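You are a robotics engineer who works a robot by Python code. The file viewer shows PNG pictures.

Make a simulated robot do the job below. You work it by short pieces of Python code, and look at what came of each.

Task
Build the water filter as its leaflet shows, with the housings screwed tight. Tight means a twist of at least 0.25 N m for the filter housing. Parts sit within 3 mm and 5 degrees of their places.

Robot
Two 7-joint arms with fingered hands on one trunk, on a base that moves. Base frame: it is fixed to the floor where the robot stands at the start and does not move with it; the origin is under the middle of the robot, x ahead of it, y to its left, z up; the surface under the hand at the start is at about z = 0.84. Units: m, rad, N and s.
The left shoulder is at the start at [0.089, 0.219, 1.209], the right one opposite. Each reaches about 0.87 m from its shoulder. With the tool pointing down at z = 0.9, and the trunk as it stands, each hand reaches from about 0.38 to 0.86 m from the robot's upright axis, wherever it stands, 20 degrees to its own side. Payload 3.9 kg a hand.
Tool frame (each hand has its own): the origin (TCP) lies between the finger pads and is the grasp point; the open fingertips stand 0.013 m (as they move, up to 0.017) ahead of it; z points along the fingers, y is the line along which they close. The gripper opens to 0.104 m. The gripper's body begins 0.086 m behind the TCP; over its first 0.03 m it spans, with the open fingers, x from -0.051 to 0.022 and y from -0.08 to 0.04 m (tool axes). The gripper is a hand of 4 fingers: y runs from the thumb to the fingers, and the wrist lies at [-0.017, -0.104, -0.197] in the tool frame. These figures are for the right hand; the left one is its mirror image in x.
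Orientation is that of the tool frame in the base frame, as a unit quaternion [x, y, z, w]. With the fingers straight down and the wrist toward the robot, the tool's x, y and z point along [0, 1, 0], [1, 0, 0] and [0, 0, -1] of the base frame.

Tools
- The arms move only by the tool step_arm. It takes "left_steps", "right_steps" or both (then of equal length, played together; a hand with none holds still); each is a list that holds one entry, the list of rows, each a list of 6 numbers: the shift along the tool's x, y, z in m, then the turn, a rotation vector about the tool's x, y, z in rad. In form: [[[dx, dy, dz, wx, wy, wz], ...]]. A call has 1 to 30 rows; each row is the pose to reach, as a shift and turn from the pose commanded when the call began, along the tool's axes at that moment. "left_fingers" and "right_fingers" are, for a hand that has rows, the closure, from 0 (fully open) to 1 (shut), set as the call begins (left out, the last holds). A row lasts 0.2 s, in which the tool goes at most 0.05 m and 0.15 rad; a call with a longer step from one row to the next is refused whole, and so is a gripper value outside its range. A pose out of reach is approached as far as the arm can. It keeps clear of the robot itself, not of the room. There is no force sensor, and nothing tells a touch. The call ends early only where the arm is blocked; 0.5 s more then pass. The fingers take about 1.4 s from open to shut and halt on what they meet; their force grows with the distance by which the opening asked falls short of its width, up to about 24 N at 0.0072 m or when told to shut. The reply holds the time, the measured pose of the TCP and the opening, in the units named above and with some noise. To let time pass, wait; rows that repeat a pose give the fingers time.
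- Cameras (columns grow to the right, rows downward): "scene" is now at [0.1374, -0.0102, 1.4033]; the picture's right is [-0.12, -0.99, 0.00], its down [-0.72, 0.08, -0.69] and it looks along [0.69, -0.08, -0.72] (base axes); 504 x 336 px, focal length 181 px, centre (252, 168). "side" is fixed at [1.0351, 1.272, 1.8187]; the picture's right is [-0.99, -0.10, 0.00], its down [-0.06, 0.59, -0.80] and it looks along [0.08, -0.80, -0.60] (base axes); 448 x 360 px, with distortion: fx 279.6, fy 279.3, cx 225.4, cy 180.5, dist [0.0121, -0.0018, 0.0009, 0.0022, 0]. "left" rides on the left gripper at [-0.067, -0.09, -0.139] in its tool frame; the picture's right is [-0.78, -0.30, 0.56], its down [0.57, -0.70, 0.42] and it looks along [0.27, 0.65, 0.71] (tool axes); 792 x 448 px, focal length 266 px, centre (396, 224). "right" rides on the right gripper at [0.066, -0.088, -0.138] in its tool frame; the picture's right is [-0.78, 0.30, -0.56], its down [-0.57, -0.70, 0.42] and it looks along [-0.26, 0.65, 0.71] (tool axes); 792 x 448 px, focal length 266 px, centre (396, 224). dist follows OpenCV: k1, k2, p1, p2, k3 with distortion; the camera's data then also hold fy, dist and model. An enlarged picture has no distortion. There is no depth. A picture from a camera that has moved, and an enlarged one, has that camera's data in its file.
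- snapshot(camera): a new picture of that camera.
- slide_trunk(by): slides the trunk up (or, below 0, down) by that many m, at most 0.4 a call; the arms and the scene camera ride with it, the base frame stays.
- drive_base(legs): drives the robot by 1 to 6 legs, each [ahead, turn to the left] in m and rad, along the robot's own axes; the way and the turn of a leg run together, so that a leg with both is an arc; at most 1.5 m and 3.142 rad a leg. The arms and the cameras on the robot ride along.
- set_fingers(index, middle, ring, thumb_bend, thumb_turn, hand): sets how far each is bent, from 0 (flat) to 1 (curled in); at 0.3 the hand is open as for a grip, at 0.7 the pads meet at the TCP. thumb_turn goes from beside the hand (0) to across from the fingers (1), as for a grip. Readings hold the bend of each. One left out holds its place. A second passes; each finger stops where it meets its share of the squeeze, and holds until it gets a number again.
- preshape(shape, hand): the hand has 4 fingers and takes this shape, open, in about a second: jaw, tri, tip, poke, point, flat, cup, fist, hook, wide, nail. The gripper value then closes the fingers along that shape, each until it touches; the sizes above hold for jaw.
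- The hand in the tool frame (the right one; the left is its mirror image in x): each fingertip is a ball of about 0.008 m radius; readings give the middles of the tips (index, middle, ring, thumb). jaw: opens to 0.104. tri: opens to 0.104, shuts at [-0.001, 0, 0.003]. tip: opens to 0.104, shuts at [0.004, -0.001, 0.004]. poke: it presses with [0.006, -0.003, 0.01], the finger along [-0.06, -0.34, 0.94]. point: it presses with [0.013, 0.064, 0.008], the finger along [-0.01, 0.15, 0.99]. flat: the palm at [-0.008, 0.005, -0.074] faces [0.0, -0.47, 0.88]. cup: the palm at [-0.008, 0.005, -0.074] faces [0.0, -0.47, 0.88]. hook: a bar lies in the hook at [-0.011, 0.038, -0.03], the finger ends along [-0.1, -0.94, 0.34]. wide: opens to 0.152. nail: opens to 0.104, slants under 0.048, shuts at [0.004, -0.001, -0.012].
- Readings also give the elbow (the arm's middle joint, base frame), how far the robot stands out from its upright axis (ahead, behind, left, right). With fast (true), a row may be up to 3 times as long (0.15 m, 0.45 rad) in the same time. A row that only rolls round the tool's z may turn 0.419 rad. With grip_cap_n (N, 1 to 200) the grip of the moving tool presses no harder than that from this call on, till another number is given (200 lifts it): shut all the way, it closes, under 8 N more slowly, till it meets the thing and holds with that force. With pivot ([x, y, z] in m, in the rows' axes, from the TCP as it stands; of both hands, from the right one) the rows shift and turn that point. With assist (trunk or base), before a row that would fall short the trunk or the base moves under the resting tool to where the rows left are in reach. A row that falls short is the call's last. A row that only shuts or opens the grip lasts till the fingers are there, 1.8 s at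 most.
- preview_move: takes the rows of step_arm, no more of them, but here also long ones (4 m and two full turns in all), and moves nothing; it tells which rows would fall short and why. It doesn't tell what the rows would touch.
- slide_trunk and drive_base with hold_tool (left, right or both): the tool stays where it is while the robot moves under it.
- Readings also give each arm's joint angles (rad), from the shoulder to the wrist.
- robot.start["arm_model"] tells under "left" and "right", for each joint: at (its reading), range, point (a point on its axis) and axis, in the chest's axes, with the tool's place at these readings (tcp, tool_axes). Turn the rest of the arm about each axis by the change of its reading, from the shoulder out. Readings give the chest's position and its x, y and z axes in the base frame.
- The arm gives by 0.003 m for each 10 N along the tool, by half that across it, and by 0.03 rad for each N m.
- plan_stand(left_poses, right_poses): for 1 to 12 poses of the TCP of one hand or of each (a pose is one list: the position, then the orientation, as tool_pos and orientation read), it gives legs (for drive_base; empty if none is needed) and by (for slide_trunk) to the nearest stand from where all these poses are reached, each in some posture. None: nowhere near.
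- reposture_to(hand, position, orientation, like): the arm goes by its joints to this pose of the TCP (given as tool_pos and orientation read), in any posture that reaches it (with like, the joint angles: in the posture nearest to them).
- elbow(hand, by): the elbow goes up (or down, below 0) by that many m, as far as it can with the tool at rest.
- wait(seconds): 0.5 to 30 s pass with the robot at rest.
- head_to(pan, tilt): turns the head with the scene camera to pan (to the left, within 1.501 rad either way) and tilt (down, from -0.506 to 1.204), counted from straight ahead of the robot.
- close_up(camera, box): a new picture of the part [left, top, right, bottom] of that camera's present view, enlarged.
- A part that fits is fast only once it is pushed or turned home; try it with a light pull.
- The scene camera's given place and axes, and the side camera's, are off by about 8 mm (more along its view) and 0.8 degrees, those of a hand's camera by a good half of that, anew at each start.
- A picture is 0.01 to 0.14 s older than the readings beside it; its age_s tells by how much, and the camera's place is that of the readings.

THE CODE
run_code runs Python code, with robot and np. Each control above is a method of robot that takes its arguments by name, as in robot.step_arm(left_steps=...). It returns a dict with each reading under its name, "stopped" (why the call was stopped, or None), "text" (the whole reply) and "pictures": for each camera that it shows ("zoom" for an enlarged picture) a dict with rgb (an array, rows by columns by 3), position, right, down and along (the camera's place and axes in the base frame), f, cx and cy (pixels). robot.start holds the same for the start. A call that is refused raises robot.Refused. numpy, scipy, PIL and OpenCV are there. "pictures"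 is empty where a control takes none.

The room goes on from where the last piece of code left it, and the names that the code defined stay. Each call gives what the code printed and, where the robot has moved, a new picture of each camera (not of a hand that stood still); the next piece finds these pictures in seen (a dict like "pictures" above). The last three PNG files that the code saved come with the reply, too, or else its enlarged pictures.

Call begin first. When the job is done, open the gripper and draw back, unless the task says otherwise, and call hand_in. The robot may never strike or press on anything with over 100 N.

Request:
begin()

```text
The code runs in /workdir/runs/start0.
time: 0.0
left_tool_pos: [0.6076, 0.1178, 1.1381]
left_orientation: [0.707, 0.707, 0.0, 0.0]
left_finger_gap: 0.1034
left_shape: jaw
left_bend: [0.3, 0.3, 0.3, 0.3, 0.98]
left_fingertips: [[-0.0119, 0.0595, 0.0023], [0.0108, 0.0596, 0.0039], [0.0351, 0.06, 0.0001], [-0.0004, -0.0596, 0.0008]]
left_joint angles: [1.147, 0.939, -0.731, 1.979, 0.972, -1.663, 1.072]
left_elbow: [0.3216, 0.3959, 1.18]
right_tool_pos: [0.5386, -0.2804, 1.1345]
right_orientation: [0.707, 0.707, 0.001, 0.0]
right_finger_gap: 0.1035
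right_shape: jaw
right_bend: [0.3, 0.3, 0.3, 0.3, 0.98]
right_fingertips: [[0.0127, 0.0589, 0.0025], [-0.0115, 0.0599, 0.0035], [-0.0353, 0.0589, -0.0004], [-0.0004, -0.0602, 0.0012]]
right_joint angles: [0.827, 1.604, -0.436, 1.878, -1.684, 1.311, -2.59]
right_elbow: [0.1675, -0.495, 1.2486]
trunk travel left (down, up): [-0.65, 0.29]
robot x, y, heading: [0.0013, -0.0007, 0.006]
stands out: [0.684, 0.235, 0.467, 0.563]
chest position: [-0.0, 0.0001, 1.1975]
chest axes: [[1.0, 0.0, -0.0002], [0.0, 1.0, 0.0001], [0.0002, -0.0001, 1.0]]
head pan, tilt: [-0.115, 0.803]
at 0 s; pictures: scene, right, left, side
```

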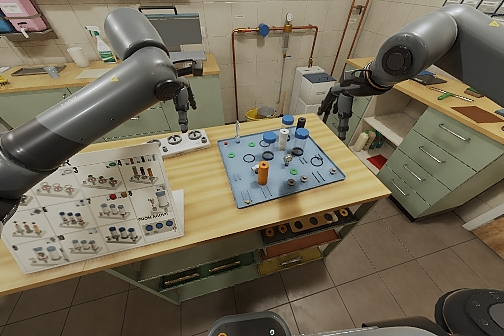

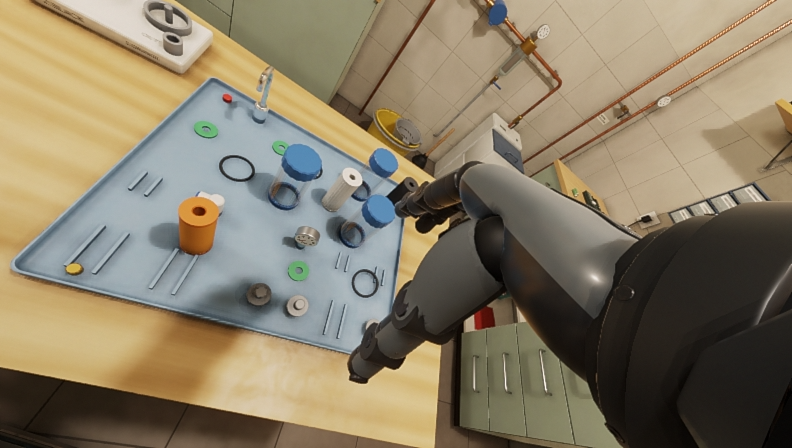

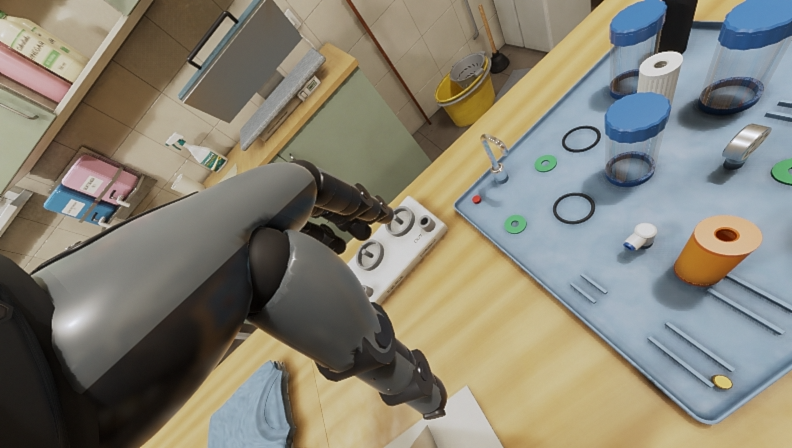

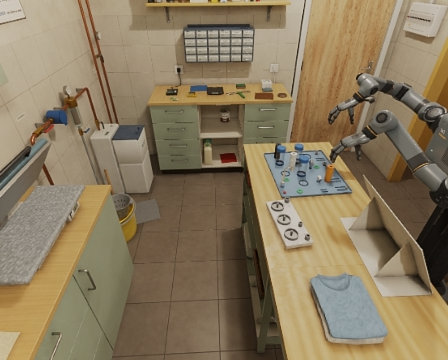

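```python
print(robot.start.keys())
print(robot.start["arm_model"])
r=robot.close_up(camera="scene", box=[0,135,200,280])
print(r['text'])
for k,v in r['pictures'].items(): print(k,{a:(b if a!='rgb' else b.shape) for a,b in v.items()})
```

```text
dict_keys(['stopped', 'text', 'time', 'left_tool_pos', 'left_orientation', 'left_finger_gap', 'left_shape', 'left_bend', 'left_fingertips', 'left_joint angles', 'left_elbow', 'right_tool_pos', 'right_orientation', 'right_finger_gap', 'right_shape', 'right_bend', 'right_fingertips', 'right_joint angles', 'right_elbow', 'trunk travel left (down, up)', 'robot x, y, heading', 'stands out', 'chest position', 'chest axes', 'head pan, tilt', 'pictures', 'arm_model'])
{'left': {'at': [1.14616, 0.93951, -0.73182, 1.97868, 0.97267, -1.66312, 1.07216], 'range': [[-1.15192, 2.96706], [-0.40143, 2.56563], [-2.56563, 2.56563], [0.03491, 2.51327], [-2.86234, 2.86234], [-2.00713, 2.00713], [-3.00197, 3.00197]], 'point': [[0.0698, 0.1536, 0.0001], [0.0885, 0.2196, 0.0116], [0.1519, 0.2775, -0.0005], [0.3199, 0.3929, -0.0188], [0.3832, 0.308, 0.0207], [0.5017, 0.1347, 0.1367], [0.5348, 0.1347, 0.0928]], 'axis': [[0.0001, -0.9554, -0.2955], [0.4118, -0.2692, 0.8706], [-0.7311, -0.6679, 0.1393], [0.1295, -0.3363, -0.9328], [-0.3248, 0.8744, -0.3604], [-0.7012, -0.4784, -0.5286], [-0.602, 0.0, 0.7985]], 'slides': [False, False, False, False, False, False, False], 'tcp': [0.6061, 0.1179, -0.0598], 'tool_axes': [[-0.0002, 1.0, -0.0001], [1.0, 0.0002, 0.0002], [0.0002, -0.0001, -1.0]]}, 'right': {'at': [0.82694, 1.60326, -0.43616, 1.87867, -1.68337, 1.31092, -2.58955], 'range': [[-1.15192, 2.96706], [-0.40143, 2.56563], [-2.56563, 2.56563], [0.03491, 2.51327], [-2.86234, 2.86234], [-2.00713, 2.00713], [-3.00197, 3.00197]], 'point': [[0.0698, -0.1535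, 0.0001], [0.0849, -0.221, 0.0064], [0.1018, -0.3055, 0.0163], [0.1683, -0.4961, 0.0496], [0.2706, -0.4665, 0.0876], [0.4329, -0.2965, 0.1354], [0.466, -0.2965, 0.0915]], 'axis': [[-0.0001, -0.9553, 0.2956], [-0.677, -0.2175, -0.7031], [0.1945, -0.9742, 0.1141], [-0.3574, 0.038, 0.9332], [0.8116, 0.507, 0.2902], [-0.4191, 0.8514, -0.3155], [0.6019, 0.0003, -0.7986]], 'slides': [False, False, False, False, False, False, False], 'tcp': [0.5374, -0.2797, -0.0611], 'tool_axes': [[-0.0003, 1.0, 0.0002], [1.0, 0.0003, 0.0001], [0.0001, 0.0002, -1.0]]}}
2.32 times; it has an f, cx and cy of its own
zoom {'position': array([ 0.1374, -0.0102,  1.4033]), 'right': array([-0.1152, -0.9933,  0.    ]), 'down': array([-0.7151,  0.083 , -0.6941]), 'along': array([ 0.6894, -0.0799, -0.7199]), 'f': 418.4, 'cx': 583.9, 'cy': 76.5, 'age_s': 0.117, 'rgb': (336, 504, 3)}
at 0 s; pictures: 002_zoom.png
```

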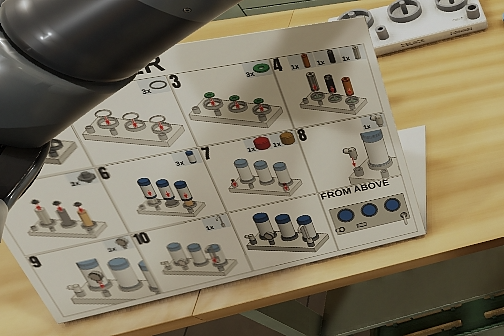

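```python
import numpy as np, cv2, time
from PIL import Image, ImageDraw
from scipy.spatial.transform import Rotation as Rot
np.set_printoptions(precision=4, suppress=True, linewidth=160)
def zoom(cam, box):
    return robot.close_up(camera=cam, box=[int(b) for b in box])['pictures']['zoom']
def save(p, name, scale=1):
    a = p['rgb'] if isinstance(p,dict) else p
    im=Image.fromarray(np.asarray(a,dtype=np.uint8))
    if scale!=1: im=im.resize((int(im.width*scale),int(im.height*scale)),Image.LANCZOS)
    im.save(name)
def mosaic(cam, box, nx, ny, name=None):
    # stitch zooms
    l,t,r,b=box
    W={'scene':504,'side':448}.get(cam,792); H={'scene':336,'side':360}.get(cam,448)
    rows=[]
    for j in range(ny):
        row=[]
        for i in range(nx):
            bx=[l+(r-l)*i/nx, t+(b-t)*j/ny, l+(r-l)*(i+1)/nx, t+(b-t)*(j+1)/ny]
            row.append(zoom(cam,bx)['rgb'])
        rows.append(np.hstack(row))
    im=np.vstack(rows)
    if name: save(im,name)
    return im
mosaic('scene',[0,135,252,303],3,3,'leaf.png')
```

```text
at 0 s; pictures: leaf.png
```

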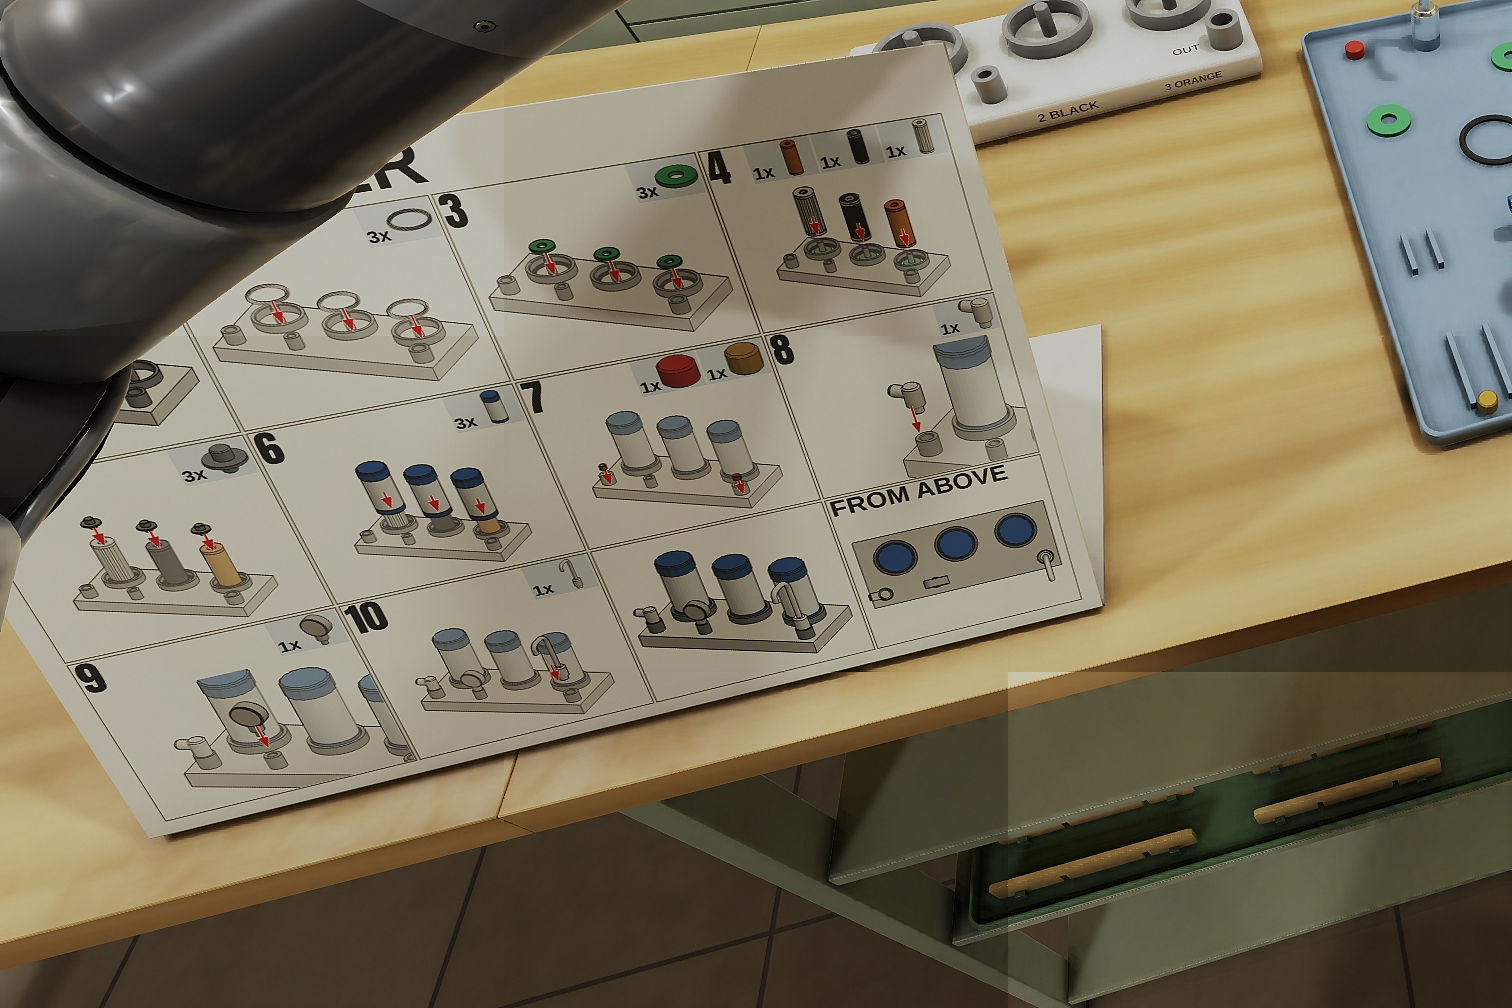

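```python
mosaic('scene',[205,105,373,217],2,2,'tray.png')
mosaic('right',[0,30,420,386],2,3,'trayr.png')
mosaic('side',[255,135,355,255],2,3,'side.png')
```

```text
at 0 s; pictures: tray.png, trayr.png, side.png
```

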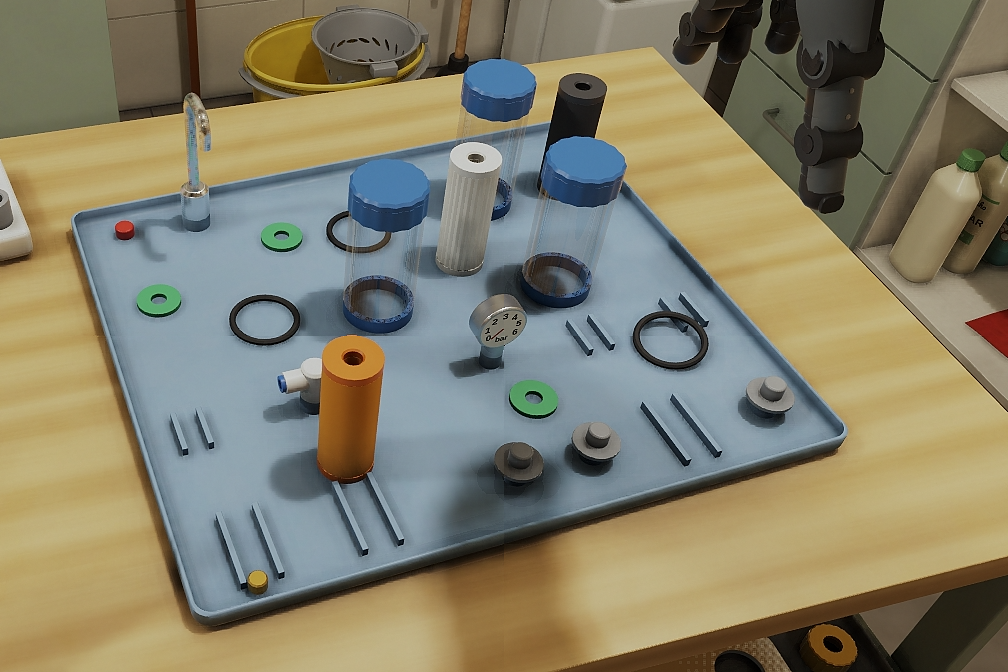

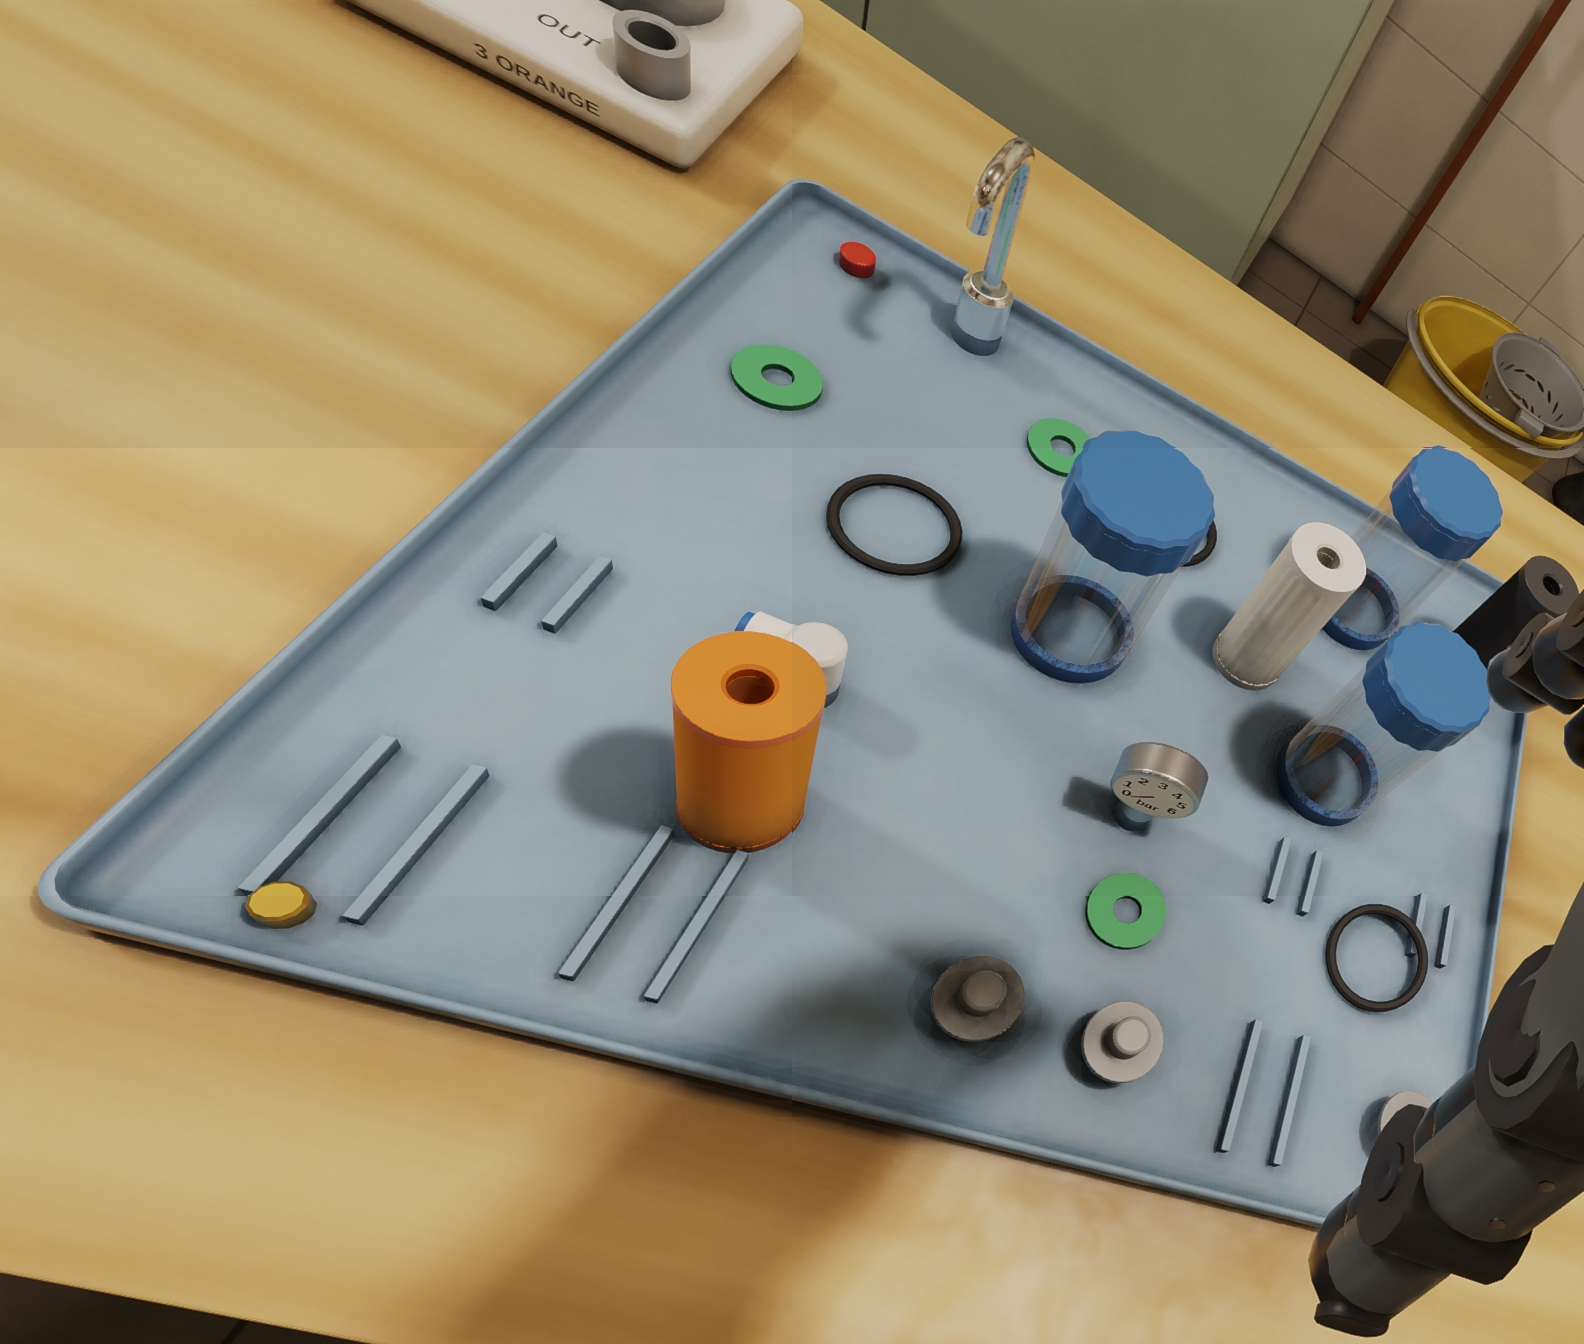

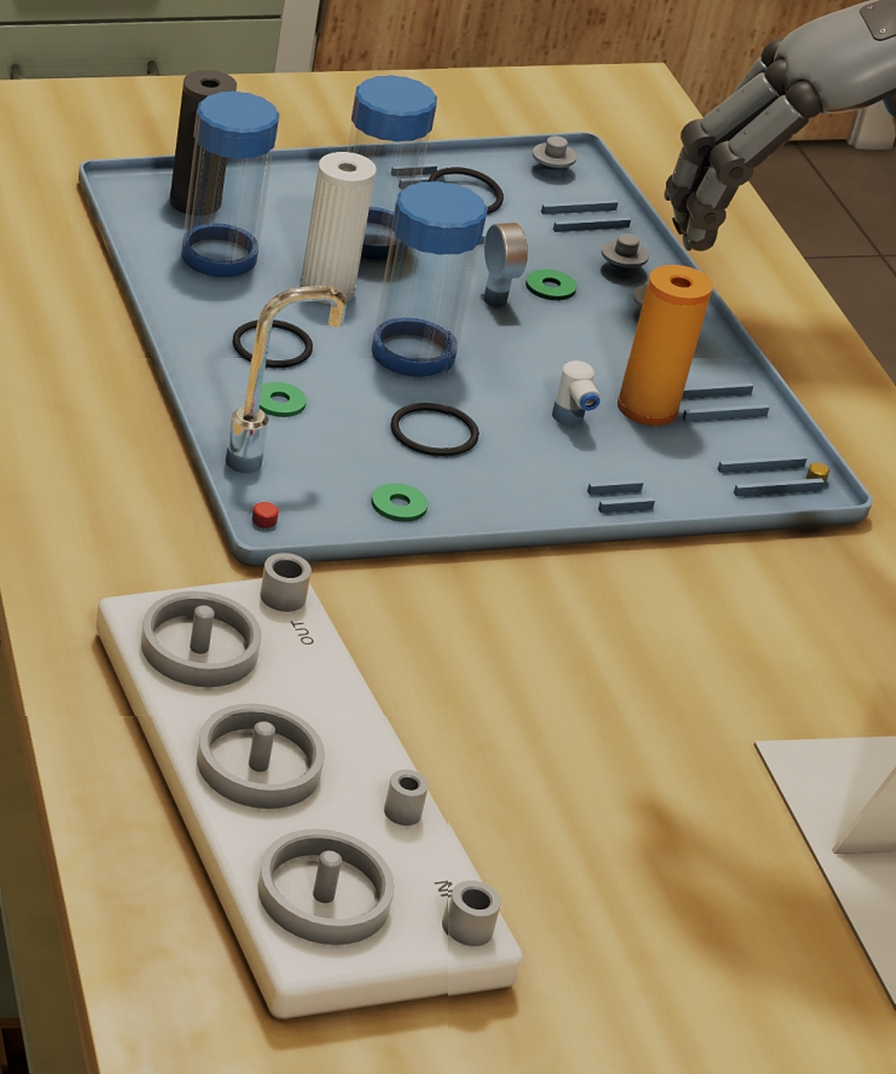

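```python
def ray(p,u,v):
    d=np.array(p['along'])+np.array(p['right'])*(u-p['cx'])/p['f']+np.array(p['down'])*(v-p['cy'])/p.get('fy',p['f'])
    return np.array(p['position']), d/np.linalg.norm(d)
def onz(p,u,v,z):
    o,d=ray(p,u,v); return o+d*(z-o[2])/d[2]
def proj(p,X):
    X=np.atleast_2d(X)-np.array(p['position'])
    z=X@np.array(p['along'])
    return np.stack([p['cx']+p['f']*(X@np.array(p['right']))/z, p['cy']+p.get('fy',p['f'])*(X@np.array(p['down']))/z],1)
sc=robot.start['pictures']['scene']
print({a:(b if a!='rgb' else b.shape) for a,b in sc.items()})
print({a:(b if a!='rgb' else b.shape) for a,b in robot.start['pictures']['side'].items()})
T={'trayFL':(205,620),'trayFR':(845,445),'trayBL':(75,215),'red':(124,233),'faucet':(197,222),'g1':(158,301),'g2':(281,237),'g3':(533,399),'o1':(264,320),'o2':(358,232),'o3':(670,340),'h1':(378,308),'h2':(556,283),'white':(460,263),'orange':(346,466),'gauge':(491,362),'c1':(518,475),'c2':(596,453),'c3':(768,407),'yellow':(258,586),'elbow':(312,405),'tableR':(650,47),'tableF':(1000,555)}
for k,(u,v) in T.items(): print(k, onz(sc,205+u/6,105+v/6,0.845))
for k,(u,v) in {'out':(1222,40),'s2':(1047,35),'gp':(988,92),'leafBL':(150,837),'leafBR':(1105,607),'standR':(1102,325),'edge':(500,820),'far':(760,27)}.items(): print(k,onz(sc,u/6,135+v/6,0.86 if k in('out','s2','gp') else 0.84))
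sd=robot.start['pictures']['side']
for k,(u,v) in {'out':(286,595),'s3':(202,645),'s2':(261,762),'s1':(326,893),'in':(472,928),'gp':(405,812),'red':(265,518),'g1':(399,501),'yellow':(818,475),'c3':(553,165)}.items(): print(k,onz(sd,255+u/896*100,135+v/1074*120,0.86 if k in('out','s2','gp','s1','s3','in') else 0.845))
```

```text
{'position': array([ 0.1374, -0.0102,  1.4033]), 'right': array([-0.1152, -0.9933,  0.    ]), 'down': array([-0.7151,  0.083 , -0.6941]), 'along': array([ 0.6894, -0.0799, -0.7199]), 'f': 180.6, 'cx': 252.0, 'cy': 168.0, 'age_s': 0.117, 'rgb': (336, 504, 3)}
{'position': array([1.0351, 1.272 , 1.8187]), 'right': array([-0.995 , -0.0995,  0.    ]), 'down': array([-0.0593,  0.5931, -0.803 ]), 'along': array([ 0.0799, -0.799 , -0.596 ]), 'f': 279.6, 'cx': 225.4, 'cy': 180.5, 'fy': 279.3, 'dist': array([ 0.0121, -0.0018,  0.0009,  0.0022,  0.    ]), 'model': 'radial', 'age_s': 0.114, 'rgb': (360, 448, 3)}
trayFL [ 0.4806 -0.0043  0.845 ]
trayFR [ 0.5658 -0.4426  0.845 ]
trayBL [0.8803 0.0781 0.845 ]
red [0.8514 0.0377 0.845 ]
faucet [ 0.8591 -0.0227  0.845 ]
g1 [0.7647 0.013  0.845 ]
g2 [ 0.8314 -0.0898  0.845 ]
g3 [ 0.6314 -0.245   0.845 ]
o1 [ 0.734  -0.0657  0.845 ]
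o2 [ 0.8305 -0.1535  0.845 ]
o3 [ 0.6778 -0.3621  0.845 ]
h1 [ 0.7373 -0.1535  0.845 ]
h2 [ 0.7498 -0.2968  0.845 ]
white [ 0.7822 -0.2278  0.845 ]
orange [ 0.5866 -0.105   0.845 ]
gauge [ 0.6706 -0.2247  0.845 ]
c1 [ 0.566  -0.2164  0.845 ]
c2 [ 0.5783 -0.2734  0.845 ]
c3 [ 0.6051 -0.4057  0.845 ]
yellow [ 0.5004 -0.0377  0.845 ]
elbow [ 0.6436 -0.09    0.845 ]
tableR [ 1.0924 -0.4967  0.845 ]
tableF [ 0.4699 -0.4956  0.845 ]
out [0.8614 0.1424 0.86  ]
s2 [0.8845 0.2845 0.86  ]
gp [0.8166 0.3167 0.86  ]
leafBL [0.3432 0.5972 0.84  ]
leafBR [0.4029 0.176  0.84  ]
standR [0.5938 0.2047 0.84  ]
edge [0.3321 0.4408 0.84  ]
far [0.9516 0.5402 0.84  ]
out [0.8255 0.138  0.86  ]
s3 [0.8764 0.1867 0.86  ]
s2 [0.8494 0.2785 0.86  ]
s1 [0.8229 0.3704 0.86  ]
in [0.7522 0.3869 0.86  ]
gp [0.7764 0.3086 0.86  ]
red [0.8296 0.0483 0.845 ]
g1 [0.7456 0.023  0.845 ]
yellow [ 0.4804 -0.0298  0.845 ]
c3 [ 0.5854 -0.3984  0.845 ]
at 0 s; pictures: none, as the robot has not moved
```

```python
S=robot.start
LOG=[]
def upd(r):
    global S
    if 'left_tool_pos' in r: S=r
    if r.get('stopped'): print('STOPPED:',r['stopped'])
    return r
def pose(h,r=None):
    r=r or S
    return np.array(r[h+'_tool_pos'],float), Rot.from_quat(r[h+'_orientation']).as_matrix()
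RD=np.array([[0,1,0],[1,0,0],[0,0,-1.]])  # columns: tool x,y,z in base
def Rz(a): return Rot.from_rotvec([0,0,np.radians(a)]).as_matrix()
def Rx(a): return Rot.from_rotvec([np.radians(a),0,0]).as_matrix()
def Ry(a): return Rot.from_rotvec([0,np.radians(a),0]).as_matrix()
def down(yaw): return Rz(yaw)@RD
def rows_to(p0,R0,wps,vs=0.04,ws=0.12):
    rows=[];pp,RR=p0,R0
    for p,R in wps:
        p=np.array(p,float)
        dr=Rot.from_matrix(RR.T@R).as_rotvec()
        n=max(1,int(np.ceil(max(np.linalg.norm(p-pp)/vs,np.linalg.norm(dr)/ws)-1e-9)))
        for i in range(1,n+1):
            q=pp+(p-pp)*i/n; Q=RR@Rot.from_rotvec(dr*i/n).as_matrix()
            rows.append([float(x) for x in list(R0.T@(q-p0))+list(Rot.from_matrix(R0.T@Q).as_rotvec())])
        pp,RR=p,R
    return rows
def preview(h,wps,vs=0.3,ws=0.6):
    p0,R0=pose(h)
    rows=rows_to(p0,R0,wps,vs,ws)
    return robot.preview_move(**{h+'_steps':[rows]})
r=preview('left',[((0.55,0.40,1.38),down(0))]); print(r['text'])
import inspect
print([m for m in dir(robot) if not m.startswith('_')])
```

```text
every row is in reach
left fingertips at the last pose, as now bent (base frame): [[0.608, 0.388, 1.376], [0.609, 0.411, 1.375], [0.609, 0.435, 1.379], [0.489, 0.4, 1.378]]
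['Refused', 'start']
at 0 s; pictures: scene, side
```

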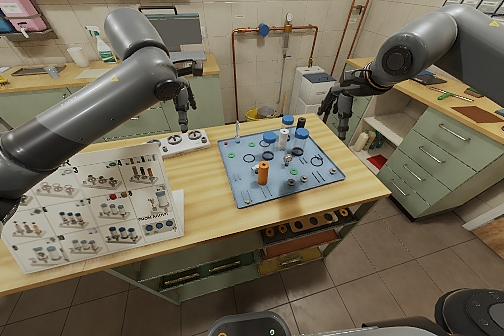

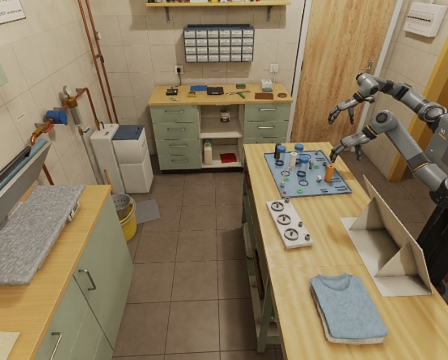

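```python
def step(h,rows,fing=None,**kw):
    a={h+'_steps':[rows]}
    if fing is not None: a[h+'_fingers']=fing
    a.update(kw)
    return upd(robot.step_arm(**a))
def go(h,wps,vs=0.04,ws=0.12,fing=None,quiet=False,**kw):
    # waypoints in base frame, relative to measured pose
    if isinstance(wps,tuple): wps=[wps]
    p0,R0=pose(h)
    # expand to poses
    rows=rows_to(p0,R0,wps,vs,ws)
    poses=[(p0+R0@np.array(r[:3]),R0@Rot.from_rotvec(r[3:]).as_matrix()) for r in rows]
    pb,Rb=p0,R0
    for i in range(0,len(poses),30):
        ch=poses[i:i+30]
        rr=[[float(x) for x in list(Rb.T@(q-pb))+list(Rot.from_matrix(Rb.T@Q).as_rotvec())] for q,Q in ch]
        r=step(h,rr,fing,**kw); fing=None
        pb,Rb=ch[-1]
        if r.get('stopped'): break
    p,R=pose(h)
    e=p-np.array(wps[-1][0]); er=np.degrees(Rot.from_matrix(R@wps[-1][1].T).as_rotvec())
    if not quiet or np.linalg.norm(e)>0.003: print(h,'at',p,'err mm',(e*1000).round(1),'deg',er.round(2),'gap',S[h+'_finger_gap'],'t',S['time'])
    return r
r=go('left',((0.55,0.40,1.38),down(0)))
print(r['text'])
mosaic('scene',[0,130,168,298],2,3,'leaf.png')
```

```text
left at [0.5482 0.4013 1.3784] err mm [-1.8  1.3 -1.6] deg [0. 0. 0.] gap 0.1037 t 3.1
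time: 3.1
left_tool_pos: [0.5482, 0.4013, 1.3784]
left_orientation: [0.707, 0.707, 0.0, 0.0]
left_finger_gap: 0.1037
left_shape: jaw
left_bend: [0.3, 0.3, 0.3, 0.3, 0.98]
left_fingertips: [[-0.0119, 0.0595, 0.0023], [0.0108, 0.0596, 0.0039], [0.0351, 0.06, 0.0001], [-0.0004, -0.0596, 0.0008]]
left_joint angles: [1.431, 1.412, -0.438, 1.497, 1.445, -1.866, 0.391]
left_elbow: [0.2317, 0.4575, 1.2981]
right_tool_pos: [0.5389, -0.2803, 1.1344]
right_orientation: [0.707, 0.707, 0.001, 0.0]
right_finger_gap: 0.1035
right_shape: jaw
right_bend: [0.3, 0.3, 0.3, 0.3, 0.98]
right_fingertips: [[0.0127, 0.0589, 0.0025], [-0.0115, 0.0599, 0.0035], [-0.0346, 0.0597, 0.0001], [-0.0004, -0.0602, 0.0012]]
right_joint angles: [0.826, 1.604, -0.436, 1.88, -1.684, 1.309, -2.588]
right_elbow: [0.1709, -0.4969, 1.2451]
left joints allow a turn about the tool's z of: [1.047, -1.92]
trunk travel left (down, up): [-0.65, 0.29]
robot x, y, heading: [0.0013, -0.0007, 0.006]
stands out: [0.626, 0.235, 0.529, 0.563]
chest position: [0.0007, -0.0004, 1.1986]
chest axes: [[1.0, 0.0, -0.0004], [0.0, 1.0, 0.0], [0.0004, 0.0, 1.0]]
head pan, tilt: [-0.115, 0.803]
at 3 s; pictures: scene, left, side, leaf.png
```

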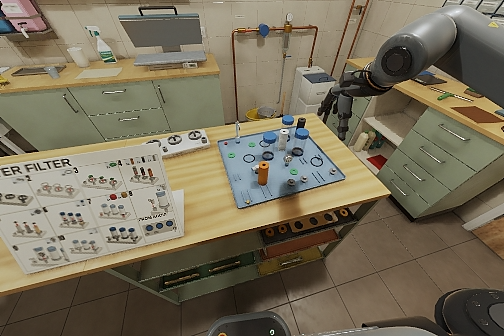

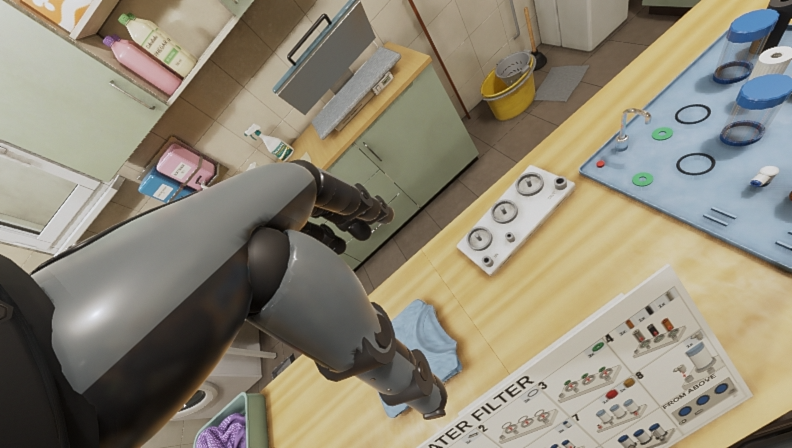

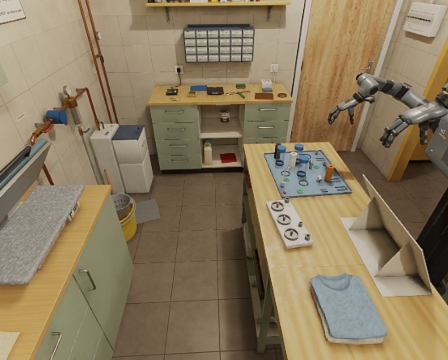

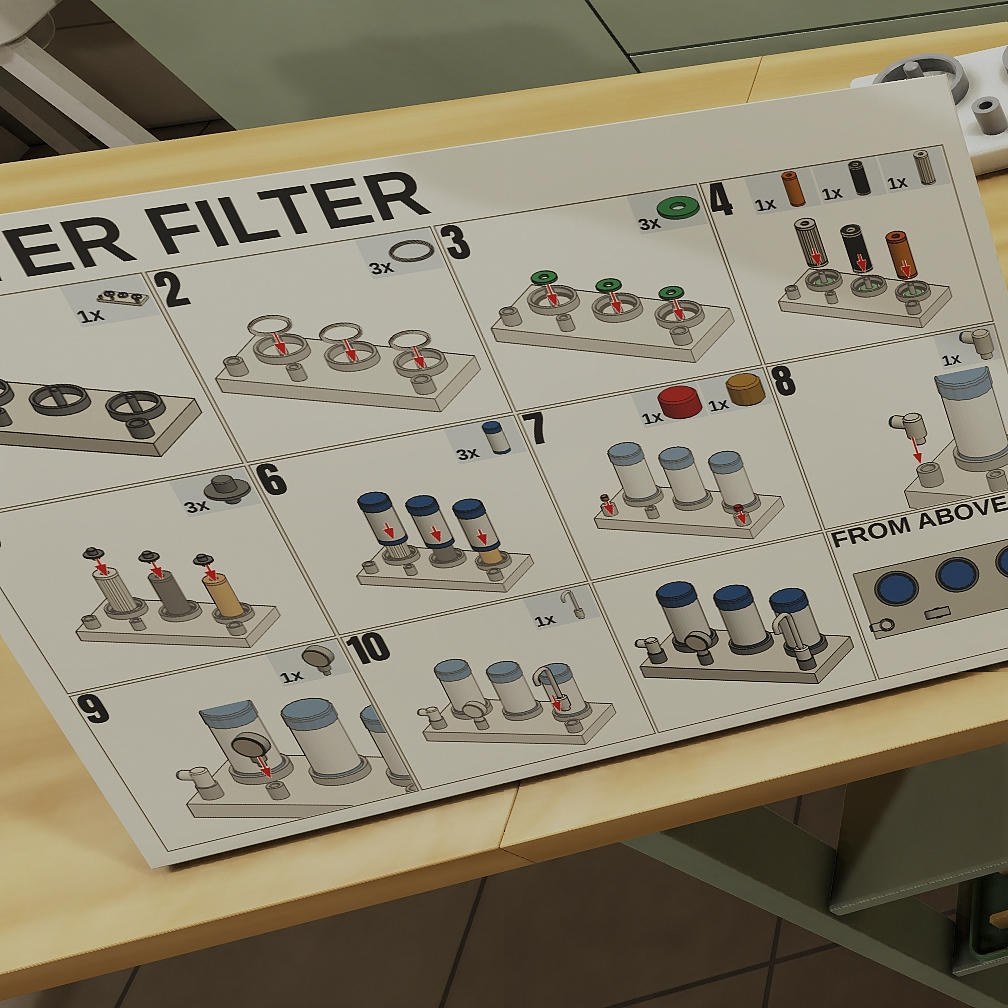

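```python
mosaic('left',[530,290,794,439],2,2,'leafL.png')
r=upd(robot.head_to(pan=0.9,tilt=0.85))
```

```text
Traceback (most recent call last):
  File "code7", line 1, in <module>
    mosaic('left',[530,290,794,439],2,2,'leafL.png')
    ~~~~~~^^^^^^^^^^^^^^^^^^^^^^^^^^^^^^^^^^^^^^^^^^
  File "code2", line 22, in mosaic
    row.append(zoom(cam,bx)['rgb'])
               ~~~~^^^^^^^^
  File "code2", line 7, in zoom
    return robot.close_up(camera=cam, box=[int(b) for b in box])['pictures']['zoom']
           ~~~~~~~~~~~~~~^^^^^^^^^^^^^^^^^^^^^^^^^^^^^^^^^^^^^^^
Refused: 794 is not a number from 0 to 792
at 3 s; pictures: 038_zoom.png
```

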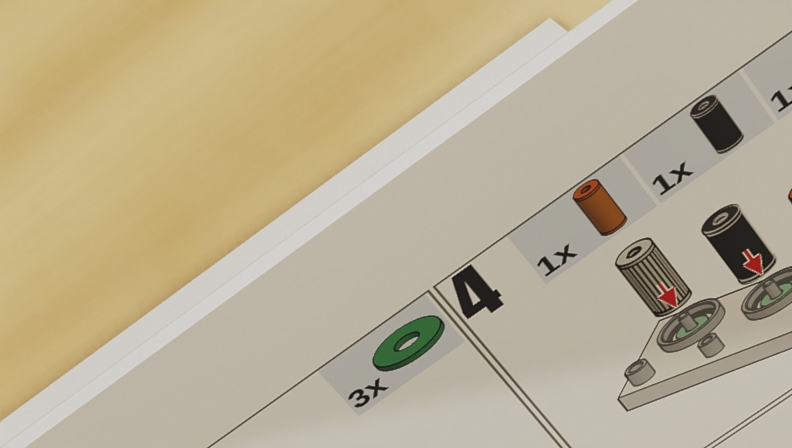

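```python
r=upd(robot.head_to(pan=0.85,tilt=0.80))
```

```text
at 5 s; pictures: scene, side
```

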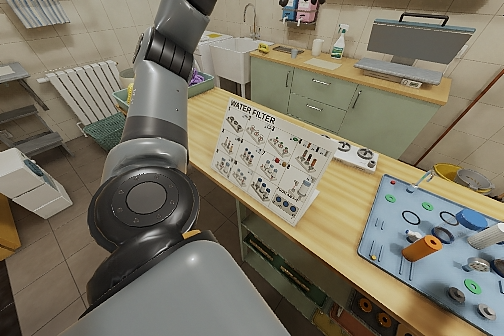

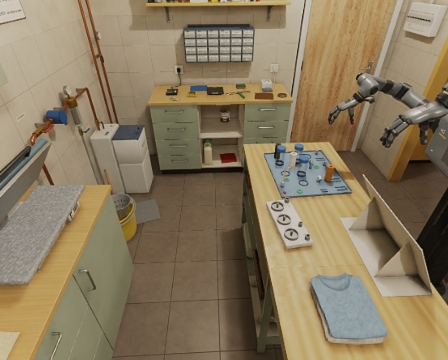

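```python
r=upd(robot.head_to(pan=0.0,tilt=0.80))
r=go('left',((0.44,0.42,1.27),down(0)))
```

```text
left at [0.441  0.4206 1.27  ] err mm [1.  0.6 0. ] deg [0. 0. 0.] gap 0.1037 t 7.8
at 8 s; pictures: scene, left, side
```

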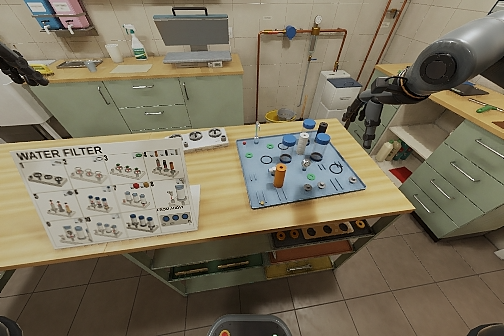

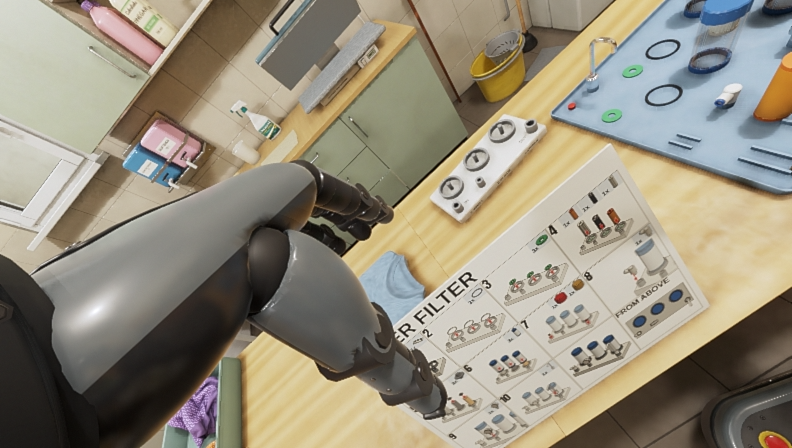

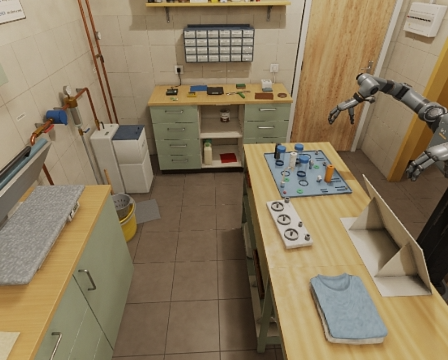

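```python
SZ={'scene':(504,336),'side':(448,360),'left':(792,448),'right':(792,448)}
def hires(cam,box,k=6):
    """stitched enlarged picture of box at scale k; returns a picture dict"""
    W,H=SZ[cam]; tw,th=W/k,H/k
    l,t,r,b=box
    nx=max(1,int(np.ceil((r-l)/(tw-3)-1e-9))); ny=max(1,int(np.ceil((b-t)/(th-3)-1e-9)))
    out=None
    for j in range(ny):
        for i in range(nx):
            x0=l+(r-l-tw)*(i/(nx-1) if nx>1 else .5); y0=t+(b-t-th)*(j/(ny-1) if ny>1 else .5)
            x0=min(max(x0,0),W-tw); y0=min(max(y0,0),H-th)
            z=robot.close_up(camera=cam,box=[float(x0),float(y0),float(x0+tw),float(y0+th)])['pictures']['zoom']
            if out is None:
                out={a:z[a] for a in ('position','right','down','along','f')}
                c0={'scene':(252,168),'side':(225.4,180.5)}.get(cam,(396,224))
                out['cx']=(c0[0]-l)*k; out['cy']=(c0[1]-t)*k
                out['rgb']=np.zeros((int((b-t)*k),int((r-l)*k),3),np.uint8); out['cam']=cam
            s=out['f']/z['f']
            M=np.array([[s,0,out['cx']-s*z['cx']+0.5*s-0.5],[0,s,out['cy']-s*z['cy']+0.5*s-0.5]])
            sz=out['rgb'].shape[1::-1]
            w=cv2.warpAffine(z['rgb'],M,sz,flags=cv2.INTER_CUBIC,borderMode=cv2.BORDER_REPLICATE)
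            m=cv2.warpAffine(np.full(z['rgb'].shape[:2],255,np.uint8),M,sz,flags=cv2.INTER_NEAREST)>0
            out['rgb'][m]=w[m]
    return out
P=hires('left',[470,140,720,448])
print(P['f'],P['rgb'].shape)
src=np.float32([[610,145],[709,305],[520,435],[470,268]])
src=(src-[470,140])*6
dst=np.float32([[1400,0],[1400,1300],[0,1300],[350,0]])
Hm=cv2.getPerspectiveTransform(src.astype(np.float32),dst)
im=cv2.warpPerspective(P['rgb'],Hm,(1420,1320),flags=cv2.INTER_CUBIC)
save(im,'leafR.png')
```

```text
1596.5 (1848, 1500, 3)
at 8 s; pictures: leafR.png
```

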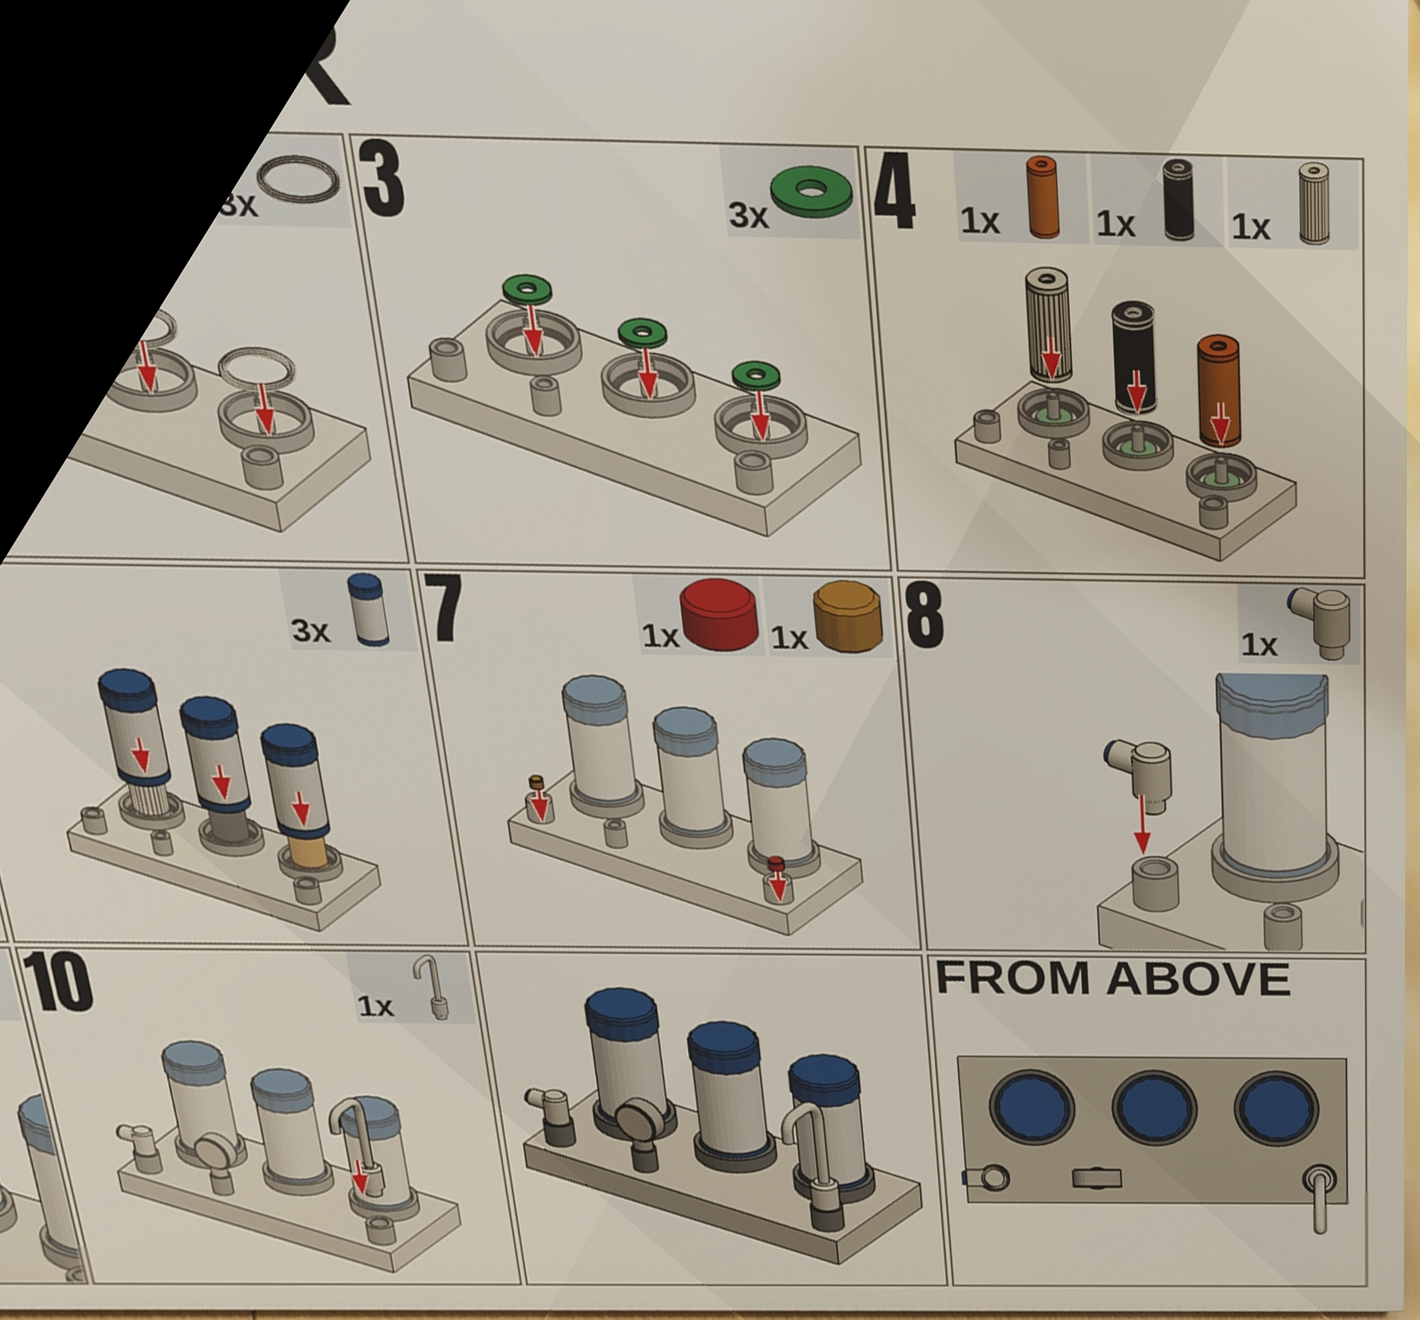

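```python
PL1=P
scA=seen['scene']; lA=seen['left']
r=upd(robot.head_to(pan=0.0,tilt=1.2))
P=hires('scene',[0,0,504,336],3); save(P,'a.png')
def tri(obs):
    A=np.zeros((3,3));b=np.zeros(3)
    for p,u,v in obs:
        o,d=ray(p,u,v); M=np.eye(3)-np.outer(d,d); A+=M; b+=M@o
    X=np.linalg.solve(A,b)
    return X,[np.linalg.norm(np.cross(X-ray(p,u,v)[0],ray(p,u,v)[1])) for p,u,v in obs]
print(tri([(sc,157.5,142.5),(lA,610,145),(sd,363,176)]))
print(tri([(scA,10,149),(sd,424,248)]))
print(tri([(sc,184,236),(lA,709,305)]))
```

```text
(array([0.5344, 0.1991, 1.1016]), [np.float64(0.011207099638792725), np.float64(0.002374286924228643), np.float64(0.012650825885364946)])
(array([0.4776, 0.6174, 1.1135]), [np.float64(0.015574036354640386), np.float64(0.015574036354640613)])
(array([0.3891, 0.1744, 0.8564]), [np.float64(0.007156075159566506), np.float64(0.007156075159566686)])
at 9 s; pictures: scene, side, a.png
```

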